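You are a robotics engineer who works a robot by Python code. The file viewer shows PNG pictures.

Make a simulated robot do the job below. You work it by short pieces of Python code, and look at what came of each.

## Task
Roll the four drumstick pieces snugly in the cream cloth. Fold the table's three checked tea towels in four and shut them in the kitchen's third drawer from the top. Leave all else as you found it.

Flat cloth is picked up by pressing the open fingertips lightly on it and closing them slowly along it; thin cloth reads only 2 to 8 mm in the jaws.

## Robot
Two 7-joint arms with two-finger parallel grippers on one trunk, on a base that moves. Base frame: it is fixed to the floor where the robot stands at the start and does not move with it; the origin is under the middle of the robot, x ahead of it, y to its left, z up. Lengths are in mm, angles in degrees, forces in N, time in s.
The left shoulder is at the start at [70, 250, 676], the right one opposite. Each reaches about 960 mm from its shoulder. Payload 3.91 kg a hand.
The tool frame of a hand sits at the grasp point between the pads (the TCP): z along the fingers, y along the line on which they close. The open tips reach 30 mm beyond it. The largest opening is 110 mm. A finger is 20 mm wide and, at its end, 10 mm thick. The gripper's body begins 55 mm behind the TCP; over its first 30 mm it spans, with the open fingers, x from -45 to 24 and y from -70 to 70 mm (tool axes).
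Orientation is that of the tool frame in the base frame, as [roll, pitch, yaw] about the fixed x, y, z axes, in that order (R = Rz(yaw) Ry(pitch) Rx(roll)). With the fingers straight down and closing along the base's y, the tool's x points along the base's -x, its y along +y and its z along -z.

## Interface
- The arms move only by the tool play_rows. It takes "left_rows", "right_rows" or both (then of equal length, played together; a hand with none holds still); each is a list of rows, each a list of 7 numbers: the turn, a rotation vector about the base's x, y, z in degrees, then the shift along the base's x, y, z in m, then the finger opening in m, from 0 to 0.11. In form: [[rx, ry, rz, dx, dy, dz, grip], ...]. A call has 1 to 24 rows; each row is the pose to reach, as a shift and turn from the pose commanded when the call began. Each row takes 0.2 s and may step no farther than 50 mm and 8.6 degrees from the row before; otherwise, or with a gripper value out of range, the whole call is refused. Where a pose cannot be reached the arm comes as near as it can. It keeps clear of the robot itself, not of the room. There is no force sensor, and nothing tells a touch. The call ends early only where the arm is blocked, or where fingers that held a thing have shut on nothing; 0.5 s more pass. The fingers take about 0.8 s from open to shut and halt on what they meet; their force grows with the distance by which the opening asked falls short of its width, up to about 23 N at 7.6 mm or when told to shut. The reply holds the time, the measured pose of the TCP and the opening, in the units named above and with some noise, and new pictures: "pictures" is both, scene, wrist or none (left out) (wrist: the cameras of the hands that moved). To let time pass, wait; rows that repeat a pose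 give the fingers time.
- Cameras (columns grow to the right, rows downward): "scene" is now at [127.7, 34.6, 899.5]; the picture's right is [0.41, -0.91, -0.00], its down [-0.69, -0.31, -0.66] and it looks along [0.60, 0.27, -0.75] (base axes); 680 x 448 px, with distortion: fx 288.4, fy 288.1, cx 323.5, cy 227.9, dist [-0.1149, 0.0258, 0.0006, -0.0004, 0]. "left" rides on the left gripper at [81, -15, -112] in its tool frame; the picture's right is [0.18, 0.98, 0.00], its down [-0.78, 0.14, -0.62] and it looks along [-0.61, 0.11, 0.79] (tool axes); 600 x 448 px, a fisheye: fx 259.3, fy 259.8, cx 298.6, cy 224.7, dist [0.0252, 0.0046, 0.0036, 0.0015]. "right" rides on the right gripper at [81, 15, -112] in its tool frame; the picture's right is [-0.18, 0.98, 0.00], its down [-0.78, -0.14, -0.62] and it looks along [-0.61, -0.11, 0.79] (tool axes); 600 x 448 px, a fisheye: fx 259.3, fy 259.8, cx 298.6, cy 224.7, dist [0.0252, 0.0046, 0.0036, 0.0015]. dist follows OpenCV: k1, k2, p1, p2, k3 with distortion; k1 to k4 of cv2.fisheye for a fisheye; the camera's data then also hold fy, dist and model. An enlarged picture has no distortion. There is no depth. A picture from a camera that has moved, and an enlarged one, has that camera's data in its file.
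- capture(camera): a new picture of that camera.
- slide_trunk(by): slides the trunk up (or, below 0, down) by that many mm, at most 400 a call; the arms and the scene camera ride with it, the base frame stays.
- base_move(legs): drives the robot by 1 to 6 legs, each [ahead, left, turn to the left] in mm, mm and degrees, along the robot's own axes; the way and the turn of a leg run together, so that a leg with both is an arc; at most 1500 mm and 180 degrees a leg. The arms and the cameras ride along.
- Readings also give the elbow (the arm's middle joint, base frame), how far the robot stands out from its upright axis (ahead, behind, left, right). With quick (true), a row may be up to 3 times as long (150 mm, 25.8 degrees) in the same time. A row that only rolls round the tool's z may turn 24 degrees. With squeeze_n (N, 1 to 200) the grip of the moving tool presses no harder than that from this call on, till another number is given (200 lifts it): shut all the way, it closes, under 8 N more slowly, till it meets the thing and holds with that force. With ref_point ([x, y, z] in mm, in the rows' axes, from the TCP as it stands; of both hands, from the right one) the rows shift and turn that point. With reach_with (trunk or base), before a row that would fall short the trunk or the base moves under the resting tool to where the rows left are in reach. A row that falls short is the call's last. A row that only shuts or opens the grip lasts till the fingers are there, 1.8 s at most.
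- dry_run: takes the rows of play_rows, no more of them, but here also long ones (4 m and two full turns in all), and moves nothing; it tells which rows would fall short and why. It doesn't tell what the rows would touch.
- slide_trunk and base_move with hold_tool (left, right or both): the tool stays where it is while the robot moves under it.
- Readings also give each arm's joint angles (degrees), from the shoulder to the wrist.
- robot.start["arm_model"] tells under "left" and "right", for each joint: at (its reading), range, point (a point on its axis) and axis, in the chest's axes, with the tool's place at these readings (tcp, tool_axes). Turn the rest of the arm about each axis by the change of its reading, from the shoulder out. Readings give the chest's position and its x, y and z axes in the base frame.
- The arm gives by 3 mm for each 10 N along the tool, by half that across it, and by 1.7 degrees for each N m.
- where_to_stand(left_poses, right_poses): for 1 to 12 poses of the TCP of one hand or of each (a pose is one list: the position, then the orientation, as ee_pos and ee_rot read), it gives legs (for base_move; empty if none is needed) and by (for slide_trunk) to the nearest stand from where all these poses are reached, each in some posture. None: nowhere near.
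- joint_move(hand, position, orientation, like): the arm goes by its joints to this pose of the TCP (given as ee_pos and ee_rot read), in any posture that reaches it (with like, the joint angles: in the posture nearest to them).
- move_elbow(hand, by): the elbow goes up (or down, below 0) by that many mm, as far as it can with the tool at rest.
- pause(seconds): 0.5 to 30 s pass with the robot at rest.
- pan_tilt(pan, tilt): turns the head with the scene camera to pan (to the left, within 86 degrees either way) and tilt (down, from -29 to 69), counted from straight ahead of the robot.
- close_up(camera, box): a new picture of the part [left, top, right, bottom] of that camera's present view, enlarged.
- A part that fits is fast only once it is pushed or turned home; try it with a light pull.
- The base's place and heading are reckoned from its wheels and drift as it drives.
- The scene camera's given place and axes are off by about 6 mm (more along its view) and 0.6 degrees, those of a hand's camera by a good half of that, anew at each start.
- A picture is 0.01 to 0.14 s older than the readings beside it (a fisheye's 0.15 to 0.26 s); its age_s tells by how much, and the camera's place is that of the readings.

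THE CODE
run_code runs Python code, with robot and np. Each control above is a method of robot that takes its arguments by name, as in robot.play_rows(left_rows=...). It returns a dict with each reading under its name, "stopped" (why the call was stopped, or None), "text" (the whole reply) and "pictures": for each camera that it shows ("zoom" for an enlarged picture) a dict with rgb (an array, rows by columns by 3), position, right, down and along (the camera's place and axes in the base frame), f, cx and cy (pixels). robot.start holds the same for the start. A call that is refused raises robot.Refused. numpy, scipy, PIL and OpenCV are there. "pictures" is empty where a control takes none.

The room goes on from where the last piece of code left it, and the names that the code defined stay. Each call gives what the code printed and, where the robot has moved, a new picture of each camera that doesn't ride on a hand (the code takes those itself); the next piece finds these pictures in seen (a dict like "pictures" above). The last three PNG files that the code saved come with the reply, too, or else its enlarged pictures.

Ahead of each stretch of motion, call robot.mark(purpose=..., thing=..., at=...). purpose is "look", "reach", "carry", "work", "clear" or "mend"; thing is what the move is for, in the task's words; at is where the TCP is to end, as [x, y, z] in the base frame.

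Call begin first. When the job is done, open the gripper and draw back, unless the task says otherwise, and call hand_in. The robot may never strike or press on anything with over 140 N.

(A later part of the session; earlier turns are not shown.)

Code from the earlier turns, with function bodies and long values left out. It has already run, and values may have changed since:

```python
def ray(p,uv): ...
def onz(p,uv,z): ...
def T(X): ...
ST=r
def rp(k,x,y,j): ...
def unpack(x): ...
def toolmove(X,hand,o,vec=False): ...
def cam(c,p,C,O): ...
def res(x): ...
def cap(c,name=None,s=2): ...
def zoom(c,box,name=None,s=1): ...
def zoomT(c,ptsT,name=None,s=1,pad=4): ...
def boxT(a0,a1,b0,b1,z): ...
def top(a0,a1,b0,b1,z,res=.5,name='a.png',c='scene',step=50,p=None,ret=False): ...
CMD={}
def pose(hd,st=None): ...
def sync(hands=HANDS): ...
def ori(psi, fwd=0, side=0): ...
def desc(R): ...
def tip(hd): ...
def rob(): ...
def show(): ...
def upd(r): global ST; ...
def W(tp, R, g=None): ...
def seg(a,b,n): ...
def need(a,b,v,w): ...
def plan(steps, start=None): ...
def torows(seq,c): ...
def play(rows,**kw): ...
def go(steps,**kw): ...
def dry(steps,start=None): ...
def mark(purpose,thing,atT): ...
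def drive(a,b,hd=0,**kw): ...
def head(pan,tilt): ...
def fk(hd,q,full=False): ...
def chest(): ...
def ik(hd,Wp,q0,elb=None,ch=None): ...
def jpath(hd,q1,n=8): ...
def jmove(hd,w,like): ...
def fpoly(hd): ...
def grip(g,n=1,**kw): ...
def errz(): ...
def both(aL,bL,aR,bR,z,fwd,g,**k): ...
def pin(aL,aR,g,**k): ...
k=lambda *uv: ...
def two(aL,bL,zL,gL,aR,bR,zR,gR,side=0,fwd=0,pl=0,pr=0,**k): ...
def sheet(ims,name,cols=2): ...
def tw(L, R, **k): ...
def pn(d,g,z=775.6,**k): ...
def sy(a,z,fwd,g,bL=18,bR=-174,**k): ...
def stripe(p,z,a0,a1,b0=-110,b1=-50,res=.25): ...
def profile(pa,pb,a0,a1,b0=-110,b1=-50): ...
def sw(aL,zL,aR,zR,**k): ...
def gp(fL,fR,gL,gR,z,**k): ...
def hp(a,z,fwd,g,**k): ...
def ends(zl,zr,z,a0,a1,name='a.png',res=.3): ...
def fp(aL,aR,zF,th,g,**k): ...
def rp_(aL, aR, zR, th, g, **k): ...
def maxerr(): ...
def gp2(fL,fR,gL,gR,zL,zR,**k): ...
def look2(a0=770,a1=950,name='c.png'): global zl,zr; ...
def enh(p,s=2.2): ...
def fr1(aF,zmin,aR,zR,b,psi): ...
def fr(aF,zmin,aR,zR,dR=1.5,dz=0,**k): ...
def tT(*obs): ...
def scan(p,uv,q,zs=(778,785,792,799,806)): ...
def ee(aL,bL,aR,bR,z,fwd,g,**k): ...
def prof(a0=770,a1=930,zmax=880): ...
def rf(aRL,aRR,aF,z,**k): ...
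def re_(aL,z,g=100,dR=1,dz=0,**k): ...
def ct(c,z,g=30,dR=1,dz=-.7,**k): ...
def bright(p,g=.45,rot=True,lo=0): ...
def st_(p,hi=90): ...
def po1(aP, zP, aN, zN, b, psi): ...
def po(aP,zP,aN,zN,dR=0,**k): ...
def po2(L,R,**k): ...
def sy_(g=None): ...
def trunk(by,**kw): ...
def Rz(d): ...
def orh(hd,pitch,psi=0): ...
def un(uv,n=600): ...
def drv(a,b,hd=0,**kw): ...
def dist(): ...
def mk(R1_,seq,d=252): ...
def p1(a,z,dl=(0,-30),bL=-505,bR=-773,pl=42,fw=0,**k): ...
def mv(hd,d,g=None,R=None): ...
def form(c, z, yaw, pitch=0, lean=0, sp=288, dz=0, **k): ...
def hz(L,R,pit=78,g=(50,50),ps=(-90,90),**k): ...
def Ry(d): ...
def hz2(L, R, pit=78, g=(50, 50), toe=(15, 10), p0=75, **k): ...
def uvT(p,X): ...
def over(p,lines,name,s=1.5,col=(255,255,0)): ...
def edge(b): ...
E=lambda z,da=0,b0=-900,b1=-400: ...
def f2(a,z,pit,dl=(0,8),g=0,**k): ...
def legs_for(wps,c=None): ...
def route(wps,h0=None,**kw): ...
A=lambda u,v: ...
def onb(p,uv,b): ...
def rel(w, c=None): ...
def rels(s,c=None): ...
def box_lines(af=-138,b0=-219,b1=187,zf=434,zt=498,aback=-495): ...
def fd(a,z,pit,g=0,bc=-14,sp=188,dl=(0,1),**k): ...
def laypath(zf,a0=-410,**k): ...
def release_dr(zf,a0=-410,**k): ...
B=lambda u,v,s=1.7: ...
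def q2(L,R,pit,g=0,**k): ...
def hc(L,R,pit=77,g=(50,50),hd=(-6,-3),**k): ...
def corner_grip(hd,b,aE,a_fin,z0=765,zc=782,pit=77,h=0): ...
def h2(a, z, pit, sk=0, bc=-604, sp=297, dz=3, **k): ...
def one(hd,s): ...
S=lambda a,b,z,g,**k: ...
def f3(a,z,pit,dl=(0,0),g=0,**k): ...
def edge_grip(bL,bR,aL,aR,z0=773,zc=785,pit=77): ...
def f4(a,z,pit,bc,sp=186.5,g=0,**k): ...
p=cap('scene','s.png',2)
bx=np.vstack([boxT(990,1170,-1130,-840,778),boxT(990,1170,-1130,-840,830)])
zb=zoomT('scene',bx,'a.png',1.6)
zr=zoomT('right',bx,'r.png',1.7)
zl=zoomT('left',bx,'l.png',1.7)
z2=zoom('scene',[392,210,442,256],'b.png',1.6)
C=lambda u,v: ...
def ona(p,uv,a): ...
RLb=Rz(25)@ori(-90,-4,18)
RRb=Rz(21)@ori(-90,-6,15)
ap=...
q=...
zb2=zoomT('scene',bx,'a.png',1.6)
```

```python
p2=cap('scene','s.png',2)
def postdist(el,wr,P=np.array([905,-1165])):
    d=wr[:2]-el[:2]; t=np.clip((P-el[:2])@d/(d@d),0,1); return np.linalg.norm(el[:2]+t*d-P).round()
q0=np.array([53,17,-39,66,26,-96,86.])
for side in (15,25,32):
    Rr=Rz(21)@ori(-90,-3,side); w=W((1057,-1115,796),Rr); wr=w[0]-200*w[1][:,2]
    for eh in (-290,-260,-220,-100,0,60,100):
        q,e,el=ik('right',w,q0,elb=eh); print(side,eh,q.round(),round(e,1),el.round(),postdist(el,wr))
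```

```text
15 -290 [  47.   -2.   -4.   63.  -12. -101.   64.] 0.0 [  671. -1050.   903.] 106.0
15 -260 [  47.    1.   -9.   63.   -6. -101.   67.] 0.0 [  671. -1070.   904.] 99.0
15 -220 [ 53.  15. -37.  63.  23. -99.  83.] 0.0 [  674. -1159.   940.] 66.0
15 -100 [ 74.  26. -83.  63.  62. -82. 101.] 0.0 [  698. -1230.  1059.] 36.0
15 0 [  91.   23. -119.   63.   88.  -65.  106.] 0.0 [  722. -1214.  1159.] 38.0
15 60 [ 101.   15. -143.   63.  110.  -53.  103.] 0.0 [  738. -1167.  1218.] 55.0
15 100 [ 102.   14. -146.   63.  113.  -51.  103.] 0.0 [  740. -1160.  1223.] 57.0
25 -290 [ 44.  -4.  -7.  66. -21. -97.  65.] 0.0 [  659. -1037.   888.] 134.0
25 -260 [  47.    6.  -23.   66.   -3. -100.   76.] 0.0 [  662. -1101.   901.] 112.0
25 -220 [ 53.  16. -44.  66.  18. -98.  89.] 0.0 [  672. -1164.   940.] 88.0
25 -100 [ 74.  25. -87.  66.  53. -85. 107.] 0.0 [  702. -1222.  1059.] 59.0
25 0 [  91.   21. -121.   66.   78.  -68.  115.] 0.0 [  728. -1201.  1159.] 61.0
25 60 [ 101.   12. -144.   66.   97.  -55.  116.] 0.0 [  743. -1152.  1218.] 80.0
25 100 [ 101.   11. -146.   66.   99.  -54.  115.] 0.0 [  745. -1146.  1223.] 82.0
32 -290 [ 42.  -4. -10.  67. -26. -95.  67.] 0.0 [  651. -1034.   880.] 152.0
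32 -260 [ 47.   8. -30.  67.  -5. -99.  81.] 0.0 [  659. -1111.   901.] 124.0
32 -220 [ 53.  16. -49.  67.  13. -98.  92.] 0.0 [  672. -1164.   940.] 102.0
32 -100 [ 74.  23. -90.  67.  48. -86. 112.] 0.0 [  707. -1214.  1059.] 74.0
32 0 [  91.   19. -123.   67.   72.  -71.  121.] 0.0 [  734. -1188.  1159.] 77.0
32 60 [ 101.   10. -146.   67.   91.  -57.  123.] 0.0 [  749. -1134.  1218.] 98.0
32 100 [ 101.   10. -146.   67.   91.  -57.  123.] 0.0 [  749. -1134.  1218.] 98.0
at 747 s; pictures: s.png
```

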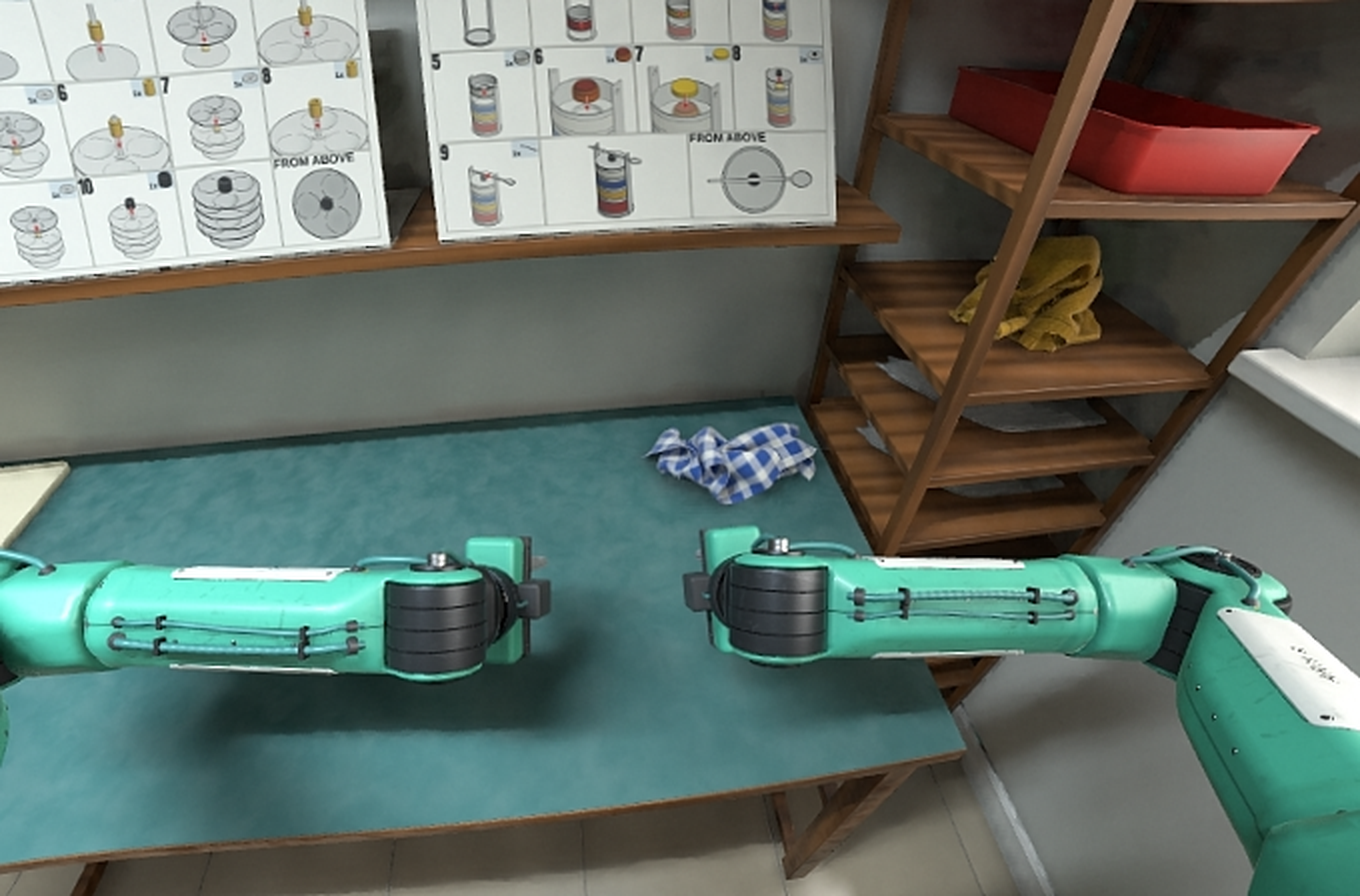

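```python
print(tT((p,(1007/2,432/2)),(p2,(966/2,402/2))),tT((p,(1084/2,278/2)),(p2,(1048/2,217/2))))
RRb=Rz(21)@ori(-90,-3,25)
ap=[dict(left=W((930,-760,870),Rz(12)@ori(-90,-25,15),38),right=W((900,-930,875),Rz(8)@ori(30,-25,12),32),w=8.4),
    dict(left=W((1030,-820,860),Rz(22)@ori(-90,-12,18),40),right=W((970,-1010,880),Rz(15)@ori(-35,-15,20),30),w=8.4)]
r=dry(ap)
if 'every row' in r['text']:
    go(ap); show()
    upd(robot.move_elbow(hand='right',by=-90)); sy_(); show()
    w=CMD['right']; print(postdist(T(ST['right_elbow']),w[0]-200*w[1][:,2]))
    p3=cap('scene','s.png',2)
```

```text
(array([  949.5, -1240.9,   971.8]), [1.4, 1.4]) (array([  886.7, -1182.3,  1225.9]), [0.4, 0.4])
14 rows; every row is in reach
left tip [1030.4 -820.5  859.5] ori [292.  -17.7  12.4] open 40.1 err [ 0.4 -0.4 -0.5] q [ 70  23 -75  86  60 -77  -2] elb [ 797. -441. 1039.]
right tip [  970.3 -1011.    879.9] ori [339.9 -19.6  15.6] open 31.4 err [ 0.3 -1.  -0.1] q [  52   21  -49   97   28 -111   60] elb [  654. -1194.   939.]
t 750.6 rob [ 325.9 -774.6   -7.3] chest z 1161.2 stopped None
left tip [1030.4 -820.   859.3] ori [292.  -17.7  12.4] open 40.1 err [0. 0. 0.] q [ 70  23 -75  86  60 -77  -2] elb [ 797. -441. 1038.]
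right tip [  970.  -1009.9   879.2] ori [339.8 -19.3  15.4] open 31.4 err [0. 0. 0.] q [  44   12  -35   97   12 -116   47] elb [  638. -1133.   887.]
t 751.5 rob [ 325.9 -774.6   -7.3] chest z 1159.8 stopped None
181.0
at 752 s; pictures: scene, s.png
```

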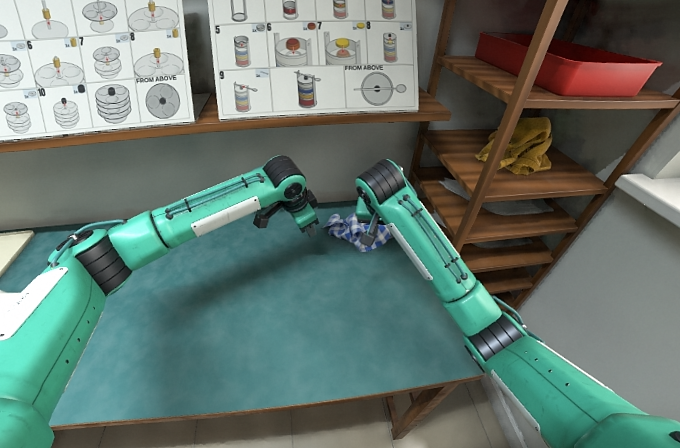

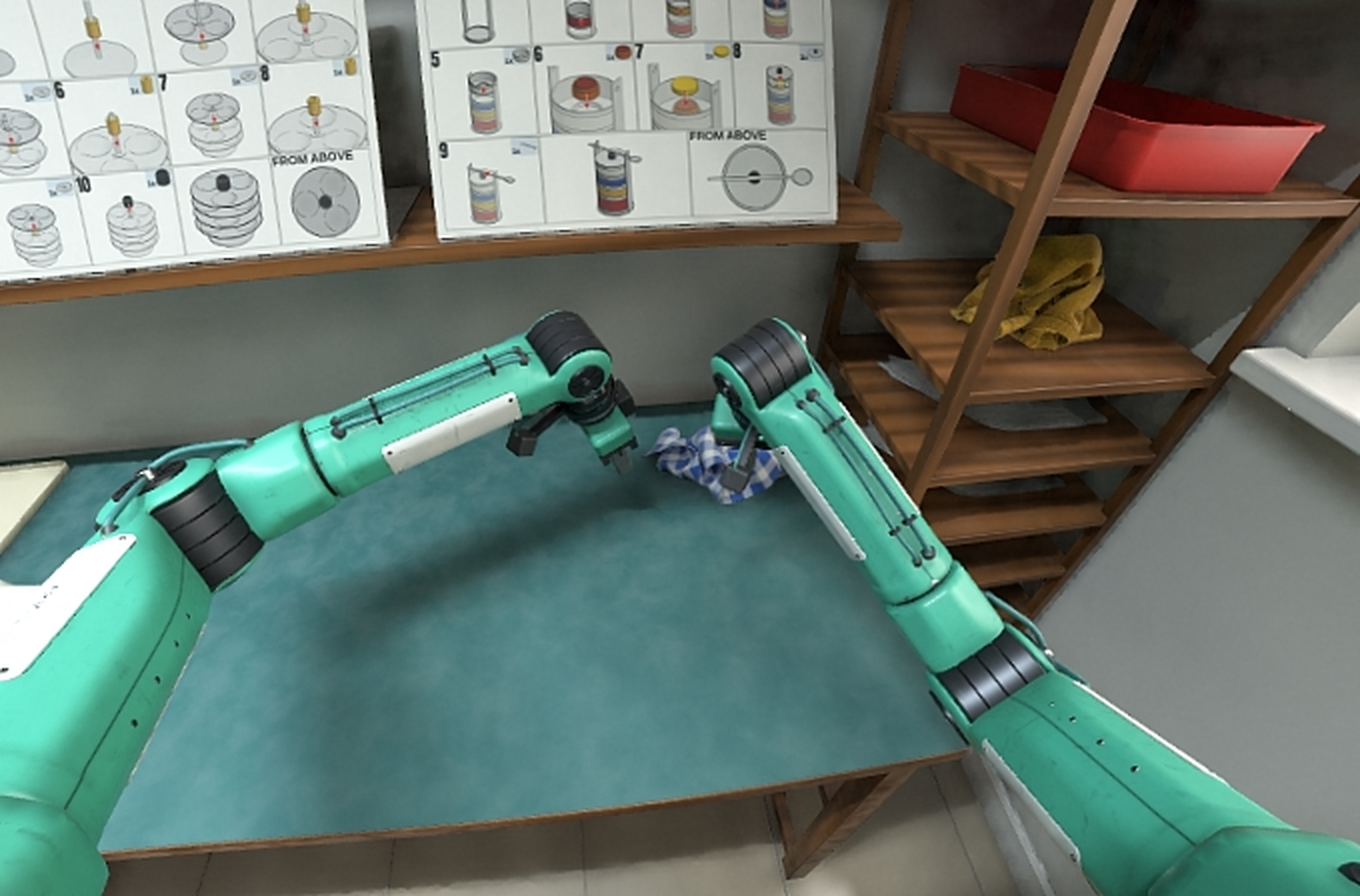

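```python
def chk():
    w=pose('right'); d=postdist(T(ST['right_elbow']),w[0]-200*w[1][:,2]); print('elbow',T(ST['right_elbow']).round(),'post',d); return d
st=[dict(left=W((1098,-862,838),RLb,42),right=W((1043,-1090,852),RRb,30),w=8.4,v=30)]
q=np.array(ST['right_joint angles'])
for w in (st[0]['right'],W((1057,-1115,796),RRb)):
    q,e,el=ik('right',w,q); print(q.round(),el.round(),postdist(el,w[0]-200*w[1][:,2]))
r=dry(st)
if 'every row' in r['text']:
    go(st); show(); chk()
    zr=zoomT('right',np.vstack([boxT(1010,1110,-1150,-1060,778),boxT(1010,1110,-1150,-1060,830)]),'r.png',1.5)
    zl=zoomT('left',np.vstack([boxT(1060,1160,-930,-840,778),boxT(1060,1160,-930,-840,820)]),'l.png',1.5)
    p3=cap('scene','s.png',2)
```

```text
[  49.    7.  -26.   73.   -0. -109.   78.] [  672. -1105.   910.] 127.0
[  47.    8.  -26.   66.    0. -100.   78.] [  664. -1111.   903.] 108.0
6 rows; every row is in reach
left tip [1097.3 -861.7  838.7] ori [295.9 -11.6  14.5] open 40.1 err [-0.8  0.3  0.6] q [ 72  11 -73  60  68 -74 -13] elb [ 810. -523. 1044.]
right tip [ 1042.9 -1090.7   853.1] ori [292.9 -12.4  22.4] open 31.4 err [-0.2 -0.7  1. ] q [  48    6  -25   74   -2 -109   76] elb [  667. -1099.   908.]
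t 753.3 rob [ 325.9 -774.6   -7.3] chest z 1160.7 stopped None
elbow [  667. -1099.   908.] post 129.0
at 753 s; pictures: scene, r.png, l.png, s.png
```

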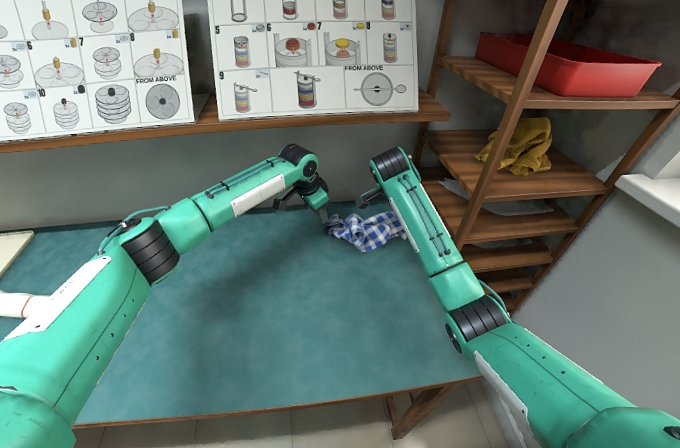

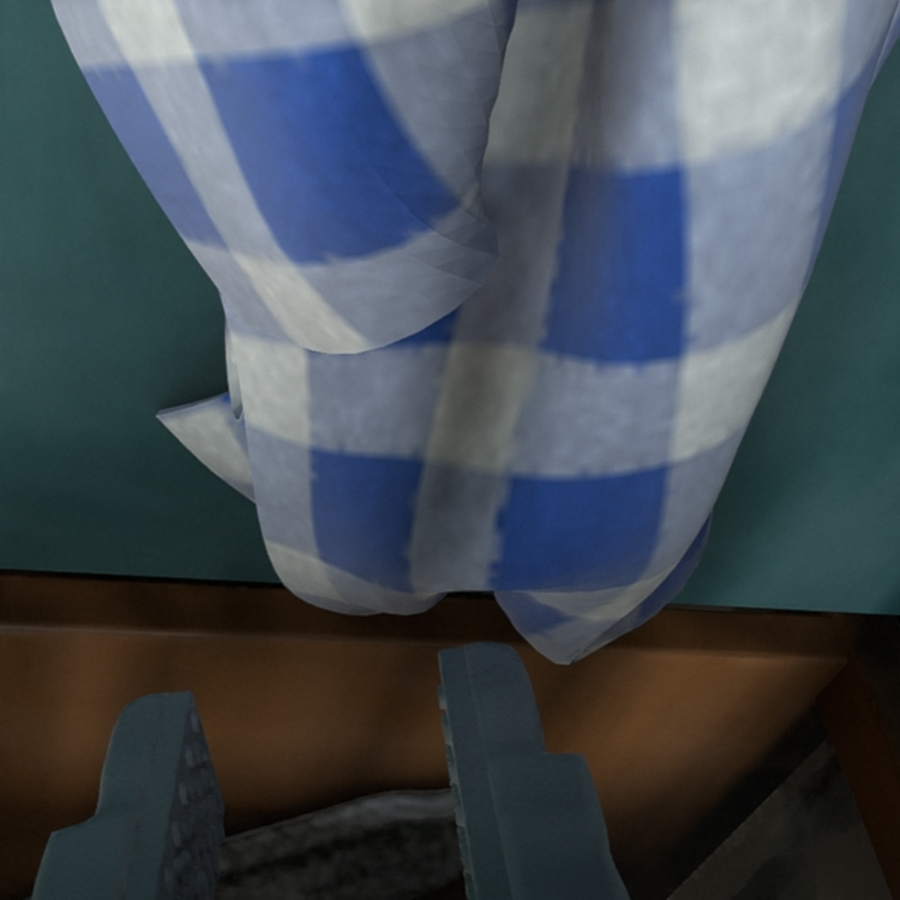

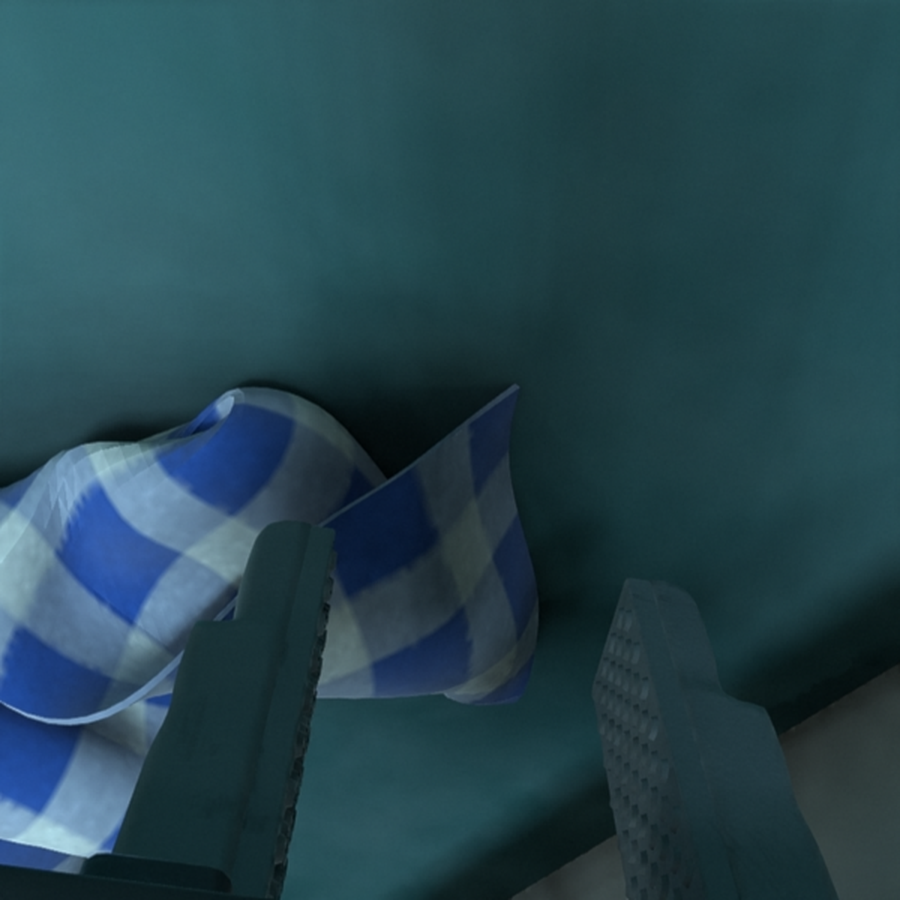

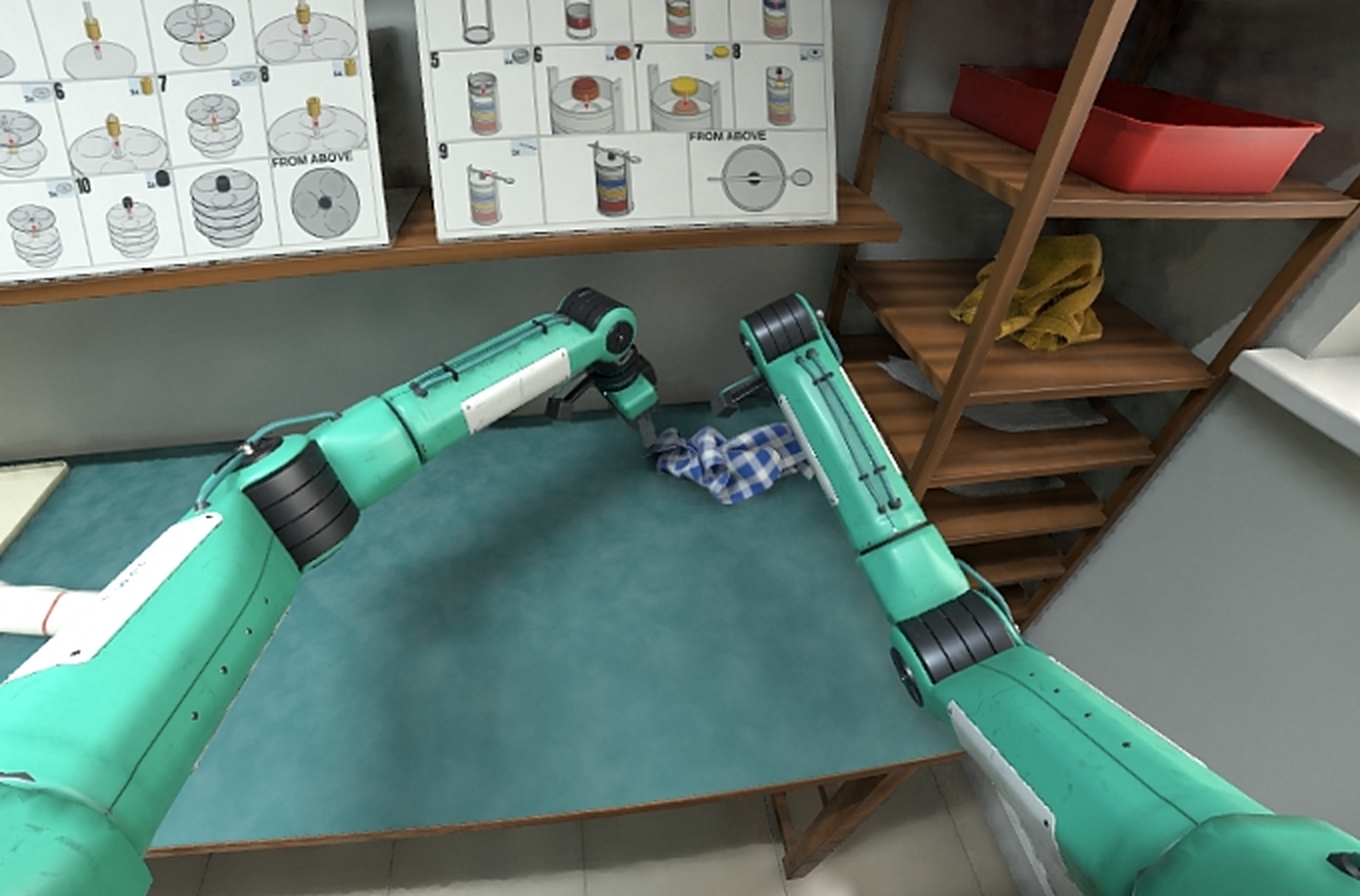

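```python
for n,u,v in (('cell nC nK',(868,352),(318,560)),('cell nC far',(812,370),(313,450)),('cell fC nK',(830,293),(412,590)),('cell fC far',(780,315),(422,462)),('AC',(895,480),(157,415)),('BC?',(928,340),(380,615)),('white/grey on C',(878,378),(265,541))):
    print(n,tT((zb2,C(*u)),(zr,A(*v))))
print('L tip',tT((zb2,C(125,376)),(zl,A(518,385))))
print('L cell',tT((zb2,C(222,317)),(zl,A(437,543))),tT((zb2,C(190,320)),(zl,A(493,560))),tT((zb2,C(214,348)),(zl,A(330,522))))
def fing(w,g,lens=(0,)):
    R=w[1]; t=w[0]+30*R[:,2]; L=[]
    for s in (-1,1):
        for y in (g/2,g/2+10):
            L.append([t+R[:,1]*s*y+R[:,0]*x for x in np.linspace(-10,10,6)])
    L.append([t+R[:,0]*x for x in (-10,0,10)])
    return L
over(zr,fing(W((1057,-1115,796),RRb),30),'r.png',1.5,(255,0,0)); over(zl,fing(W((1113,-882,782),RLb),40),'l.png',1.5,(255,0,0))
over(zb2,fing(W((1057,-1115,796),RRb),30)+fing(W((1113,-882,782),RLb),40),'a.png',1.6,(255,0,0))
```

```text
cell nC nK (array([ 1047. , -1093.9,   818.9]), [0.8, 0.8])
cell nC far (array([ 1042.5, -1074.3,   817.6]), [0.9, 0.9])
cell fC nK (array([ 1055.2, -1080.1,   837.6]), [0.0, 0.0])
cell fC far (array([ 1053. , -1063.9,   831.7]), [0.3, 0.3])
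AC (array([ 1026.4, -1103.6,   779.6]), [0.5, 0.5])
BC? (array([ 1066.9, -1124.3,   802.4]), [0.8, 0.8])
white/grey on C (array([ 1039.8, -1095.7,   813.9]), [0.8, 0.8])
L tip (array([1112.2, -862.6,  775.5]), [0.7, 0.7])
L cell (array([1116.9, -895. ,  790.5]), [2.6, 2.6]) (array([1122.9, -886.8,  791.3]), [2.7, 2.7]) (array([1089.3, -888.3,  804.1]), [1.1, 1.1])
at 753 s; pictures: r.png, l.png, a.png
```

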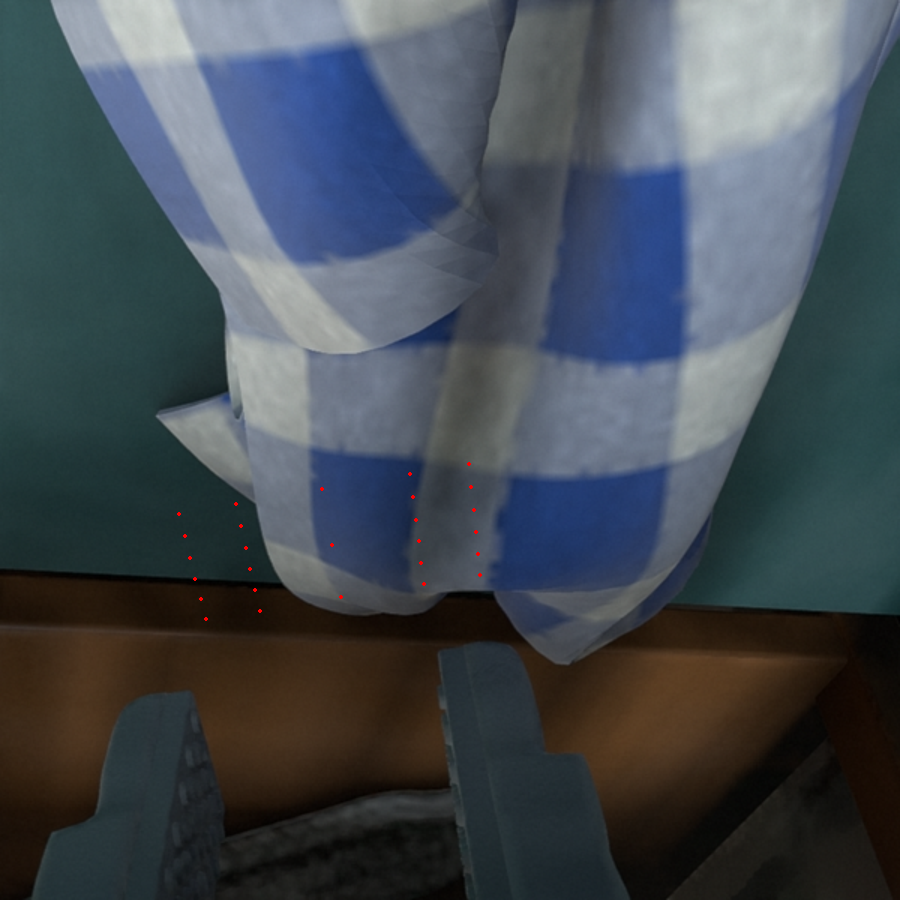

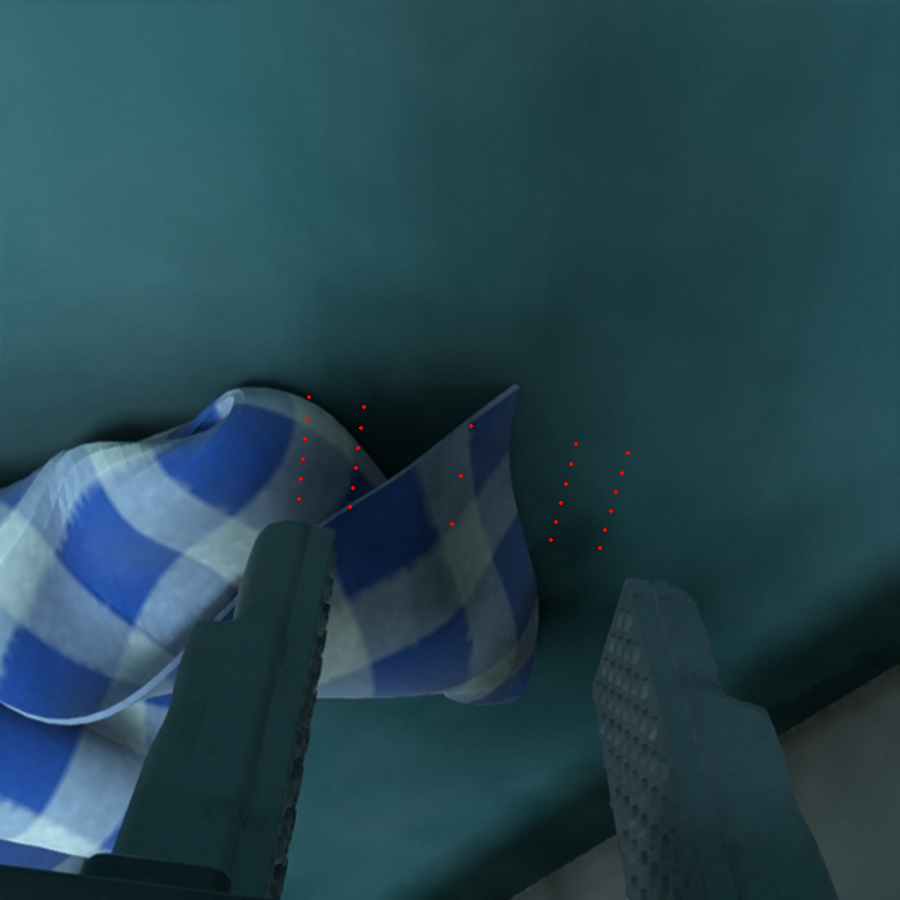

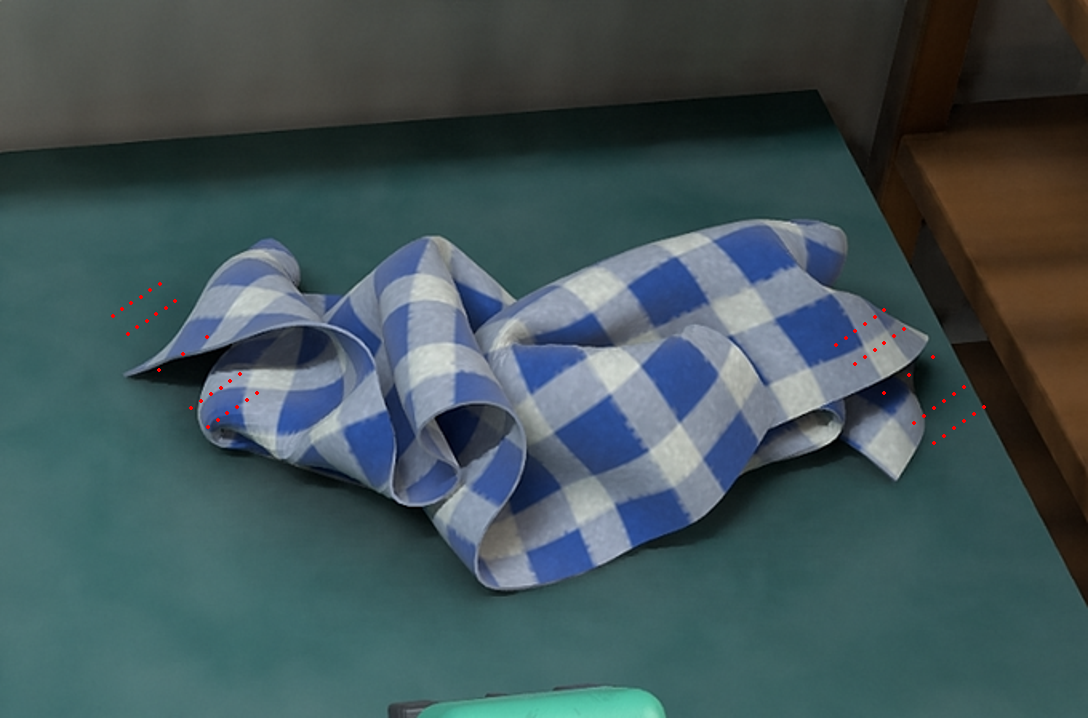

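```python
RRb=Rz(29)@ori(-90,-2,23)
wR=W((1059,-1116,797),RRb,34); wL=W((1114,-880,782),RLb,44)
preR=W(np.array([1059,-1116,797])-42*RRb[:,2],RRb,34); preL=W(np.array([1114,-880,782])-35*RLb[:,2],RLb,44)
q=np.array(ST['right_joint angles'])
for w in (preR,wR):
    q,e,el=ik('right',w,q); print(q.round(),el.round(),postdist(el,w[0]-200*w[1][:,2]))
st=[dict(left=preL,right=preR,v=14),dict(left=wL,right=wR,v=15)]
r=dry(st)
if 'every row' in r['text']:
    mark('reach','blue checked tea towel',(1052,-1106,825))
    go(st); chk()
    zr=zoom('right',[200,90,400,290],'r0.png')
    grip(dict(left=0,right=0)); show()
    zr=zoom('right',[200,90,400,290],'r.png'); zl=zoom('left',[200,90,400,290],'l.png')
```

```text
[  48.    8.  -24.   72.    2. -105.   69.] [  666. -1112.   906.] 110.0
[ 47.   8. -24.  67.   2. -99.  69.] [  661. -1114.   901.] 100.0
5 rows; every row is in reach
elbow [  658. -1113.   901.] post 101.0
left tip [1113.4 -880.8  781.6] ori [295.8 -11.3  14.4] open 1.6 err [-0.6 -0.9 -0.4] q [ 69   5 -73  47  66 -68 -19] elb [ 803. -567. 1025.]
right tip [ 1059.  -1116.6   797.3] ori [301.  -13.4  19.4] open 1.6 err [-0.  -0.4  0.2] q [ 46   8 -24  68   2 -99  68] elb [  658. -1113.   901.]
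t 756.3 rob [ 325.9 -774.6   -7.3] chest z 1160.8 stopped None
at 756 s; pictures: scene, r0.png, r.png, l.png
```

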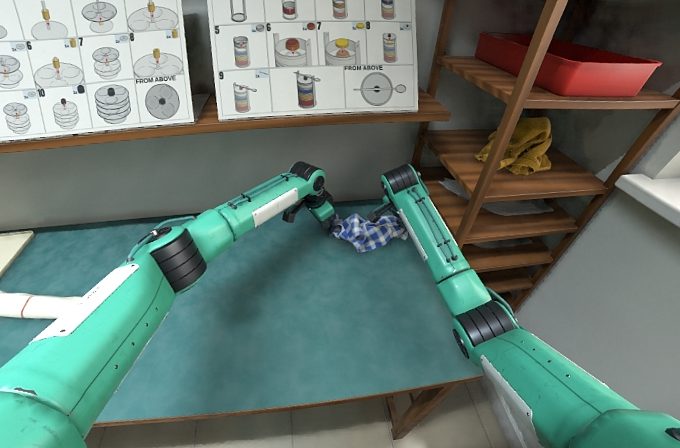

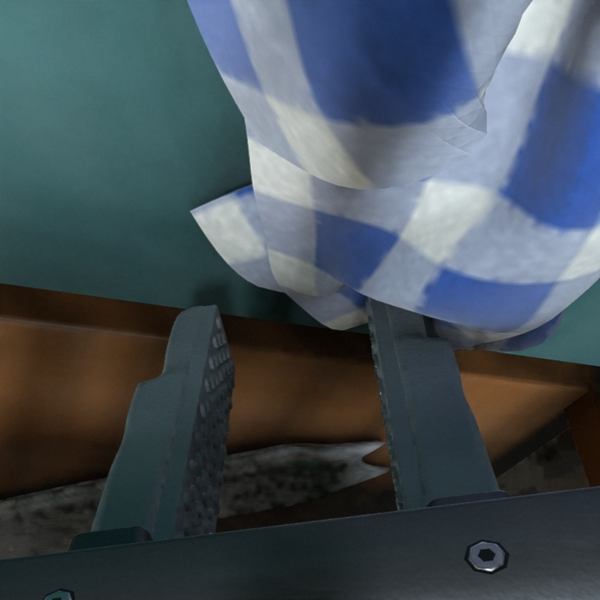

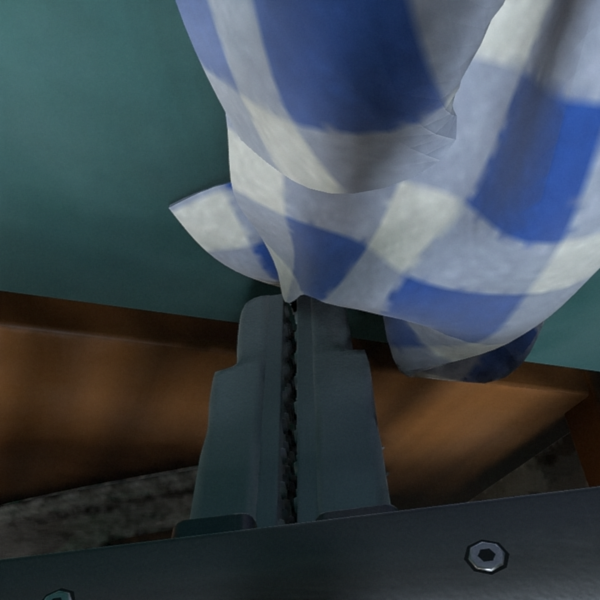

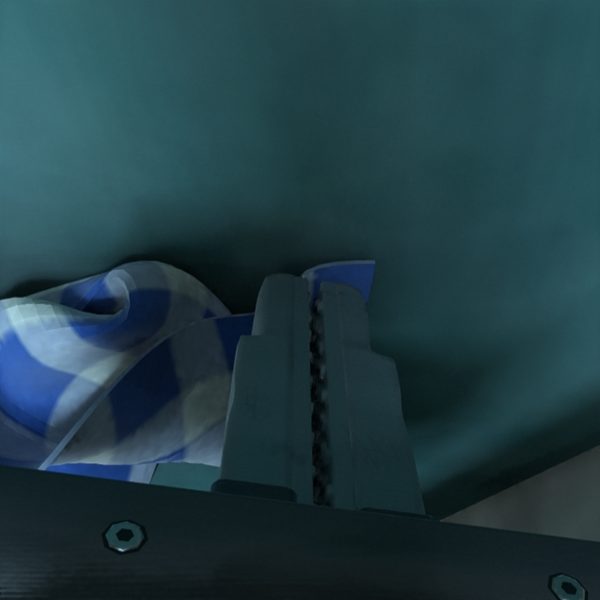

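```python
mark('carry','blue checked tea towel',(1020,-1060,880))
st=[dict(left=mv('left',(-22,18,36)),right=mv('right',(-28,34,48)),v=16)]
r=dry(st)
if 'every row' in r['text']:
    go(st); show(); chk()
    zr=zoom('right',[200,90,400,290],'r.png'); zl=zoom('left',[200,90,400,290],'l.png')
    zs=zoom('scene',[295,180,425,265],'a.png',1.5)
```

```text
5 rows; every row is in reach
left tip [1091.3 -862.   818.1] ori [295.8 -11.3  14.4] open 1.6 err [-0.7 -0.1  0.1] q [ 70  11 -72  60  66 -73 -13] elb [ 806. -524. 1030.]
right tip [ 1031.5 -1082.7   845.7] ori [300.9 -13.3  19.3] open 1.6 err [ 0.5 -0.5  0.7] q [  46    7  -24   78    1 -109   70] elb [  656. -1104.   897.]
t 757.9 rob [ 325.9 -774.6   -7.3] chest z 1160.8 stopped None
elbow [  656. -1104.   897.] post 130.0
at 758 s; pictures: scene, r.png, l.png, a.png
```

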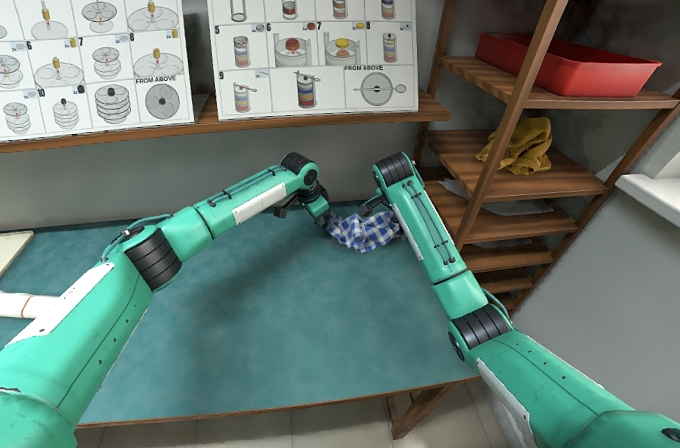

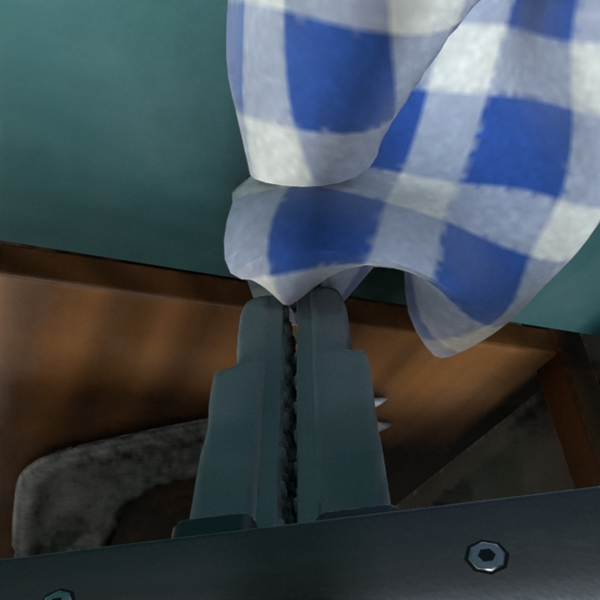

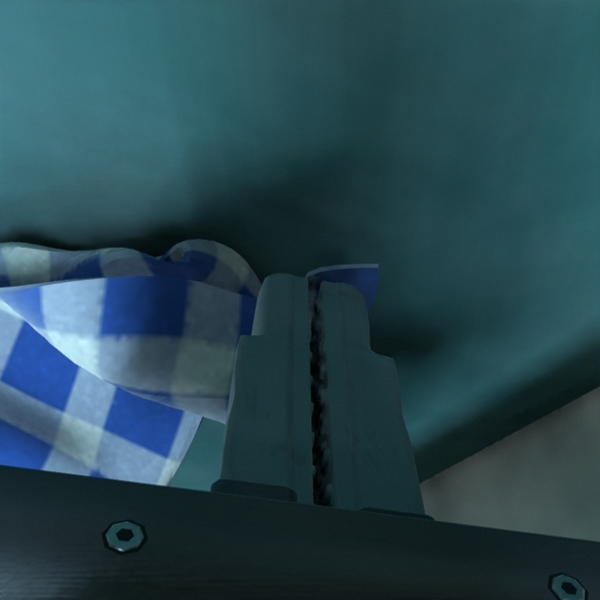

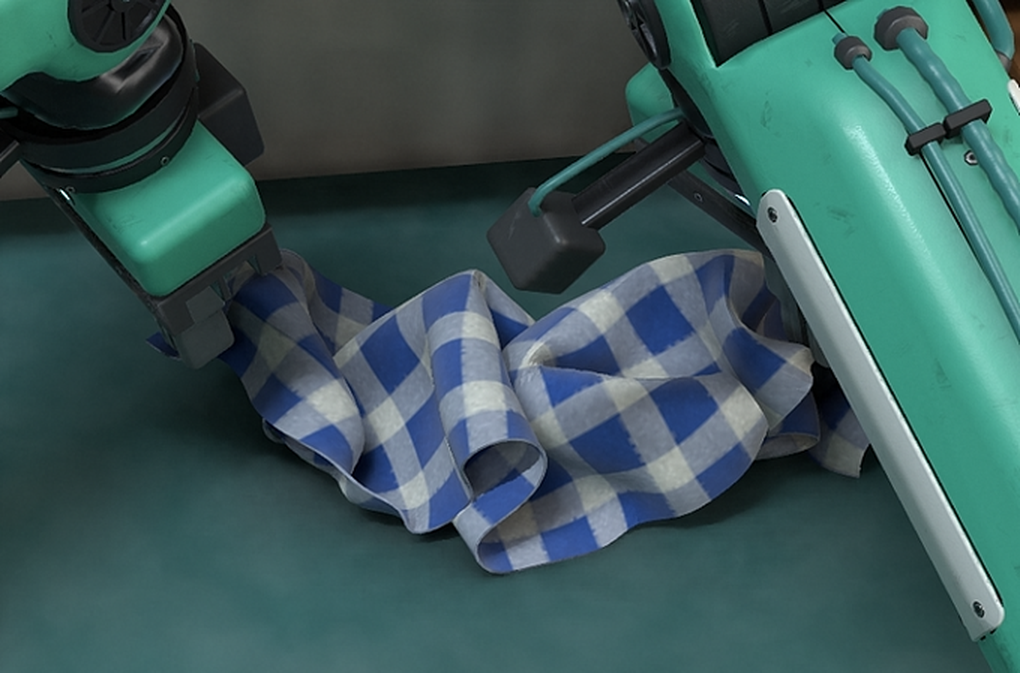

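```python
st=[dict(left=W((1000,-775,865),Rz(12)@ori(-90,-15,12),0),right=W((965,-1005,880),Rz(15)@ori(-90,-22,14),0),v=30,w=8.4),
    dict(left=W((890,-680,950),Rz(0)@ori(-90,-20,5),0),right=W((875,-915,955),Rz(0)@ori(-90,-28,0),0),v=35,w=8.4),
    dict(left=W((860,-655,1050),Rz(-5)@ori(-90,-16,0),0),right=W((835,-895,1050),Rz(-5)@ori(-90,-25,-8),0),v=35,w=8.4)]
r=dry(st)
if 'every row' in r['text']:
    mark('carry','blue checked tea towel',(825,-900,1290))
    go(st); show(); chk()
    p=cap('scene','s.png',2)
```

```text
14 rows; every row is in reach
left tip [ 858.5 -655.4 1050.7] ori [264.9 -16.    1.2] open 1.6 err [-1.6 -0.5  0.7] q [  89   46  -71  124   83 -103  -13] elb [ 751. -297. 1163.]
right tip [ 835.8 -895.5 1051. ] ori [265.5 -25.4  -5.7] open 1.6 err [ 0.9 -0.5  1.1] q [  82   31  -66  124   70 -101  172] elb [  689. -1261.  1121.]
t 763.5 rob [ 325.9 -774.6   -7.3] chest z 1162.9 stopped None
elbow [  689. -1261.  1121.] post 201.0
at 764 s; pictures: scene, s.png
```

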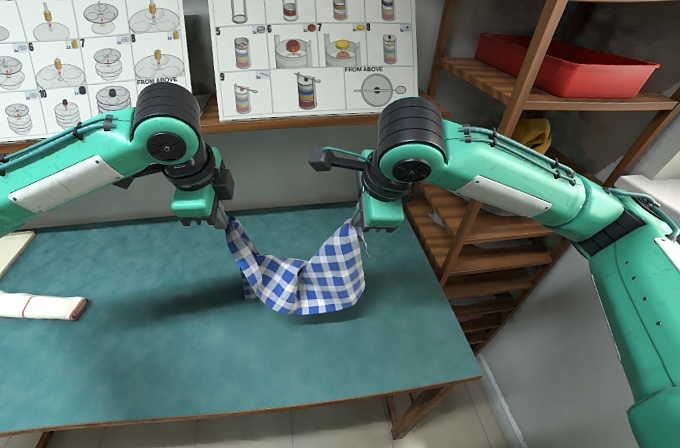

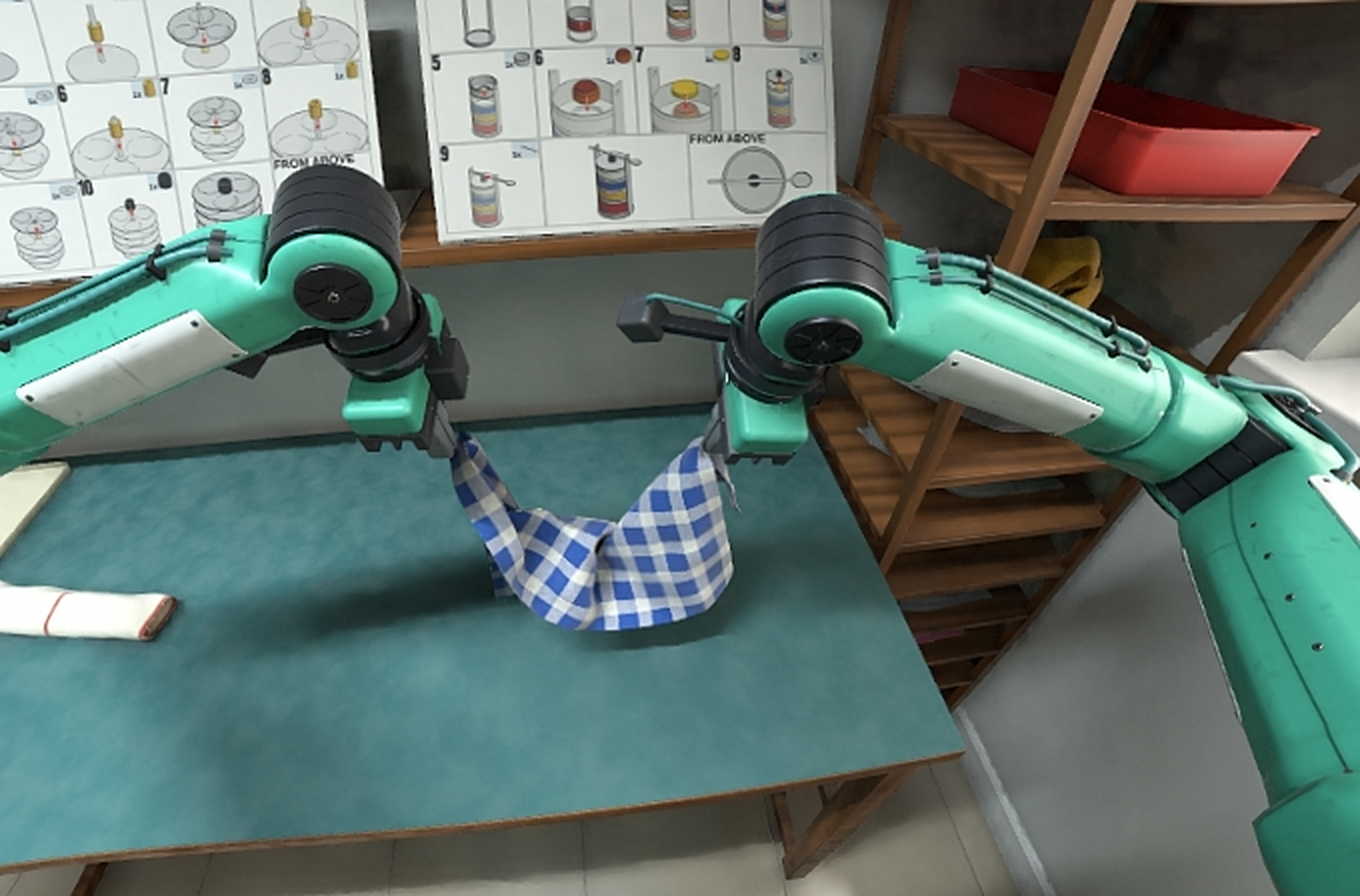

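```python
zs=zoom('scene',[210,190,390,330],'a.png',1.6)
pl=cap('left','l.png',1.6); pr=cap('right','r.png',1.6)
```

```text
at 766 s; pictures: a.png, l.png, r.png
```

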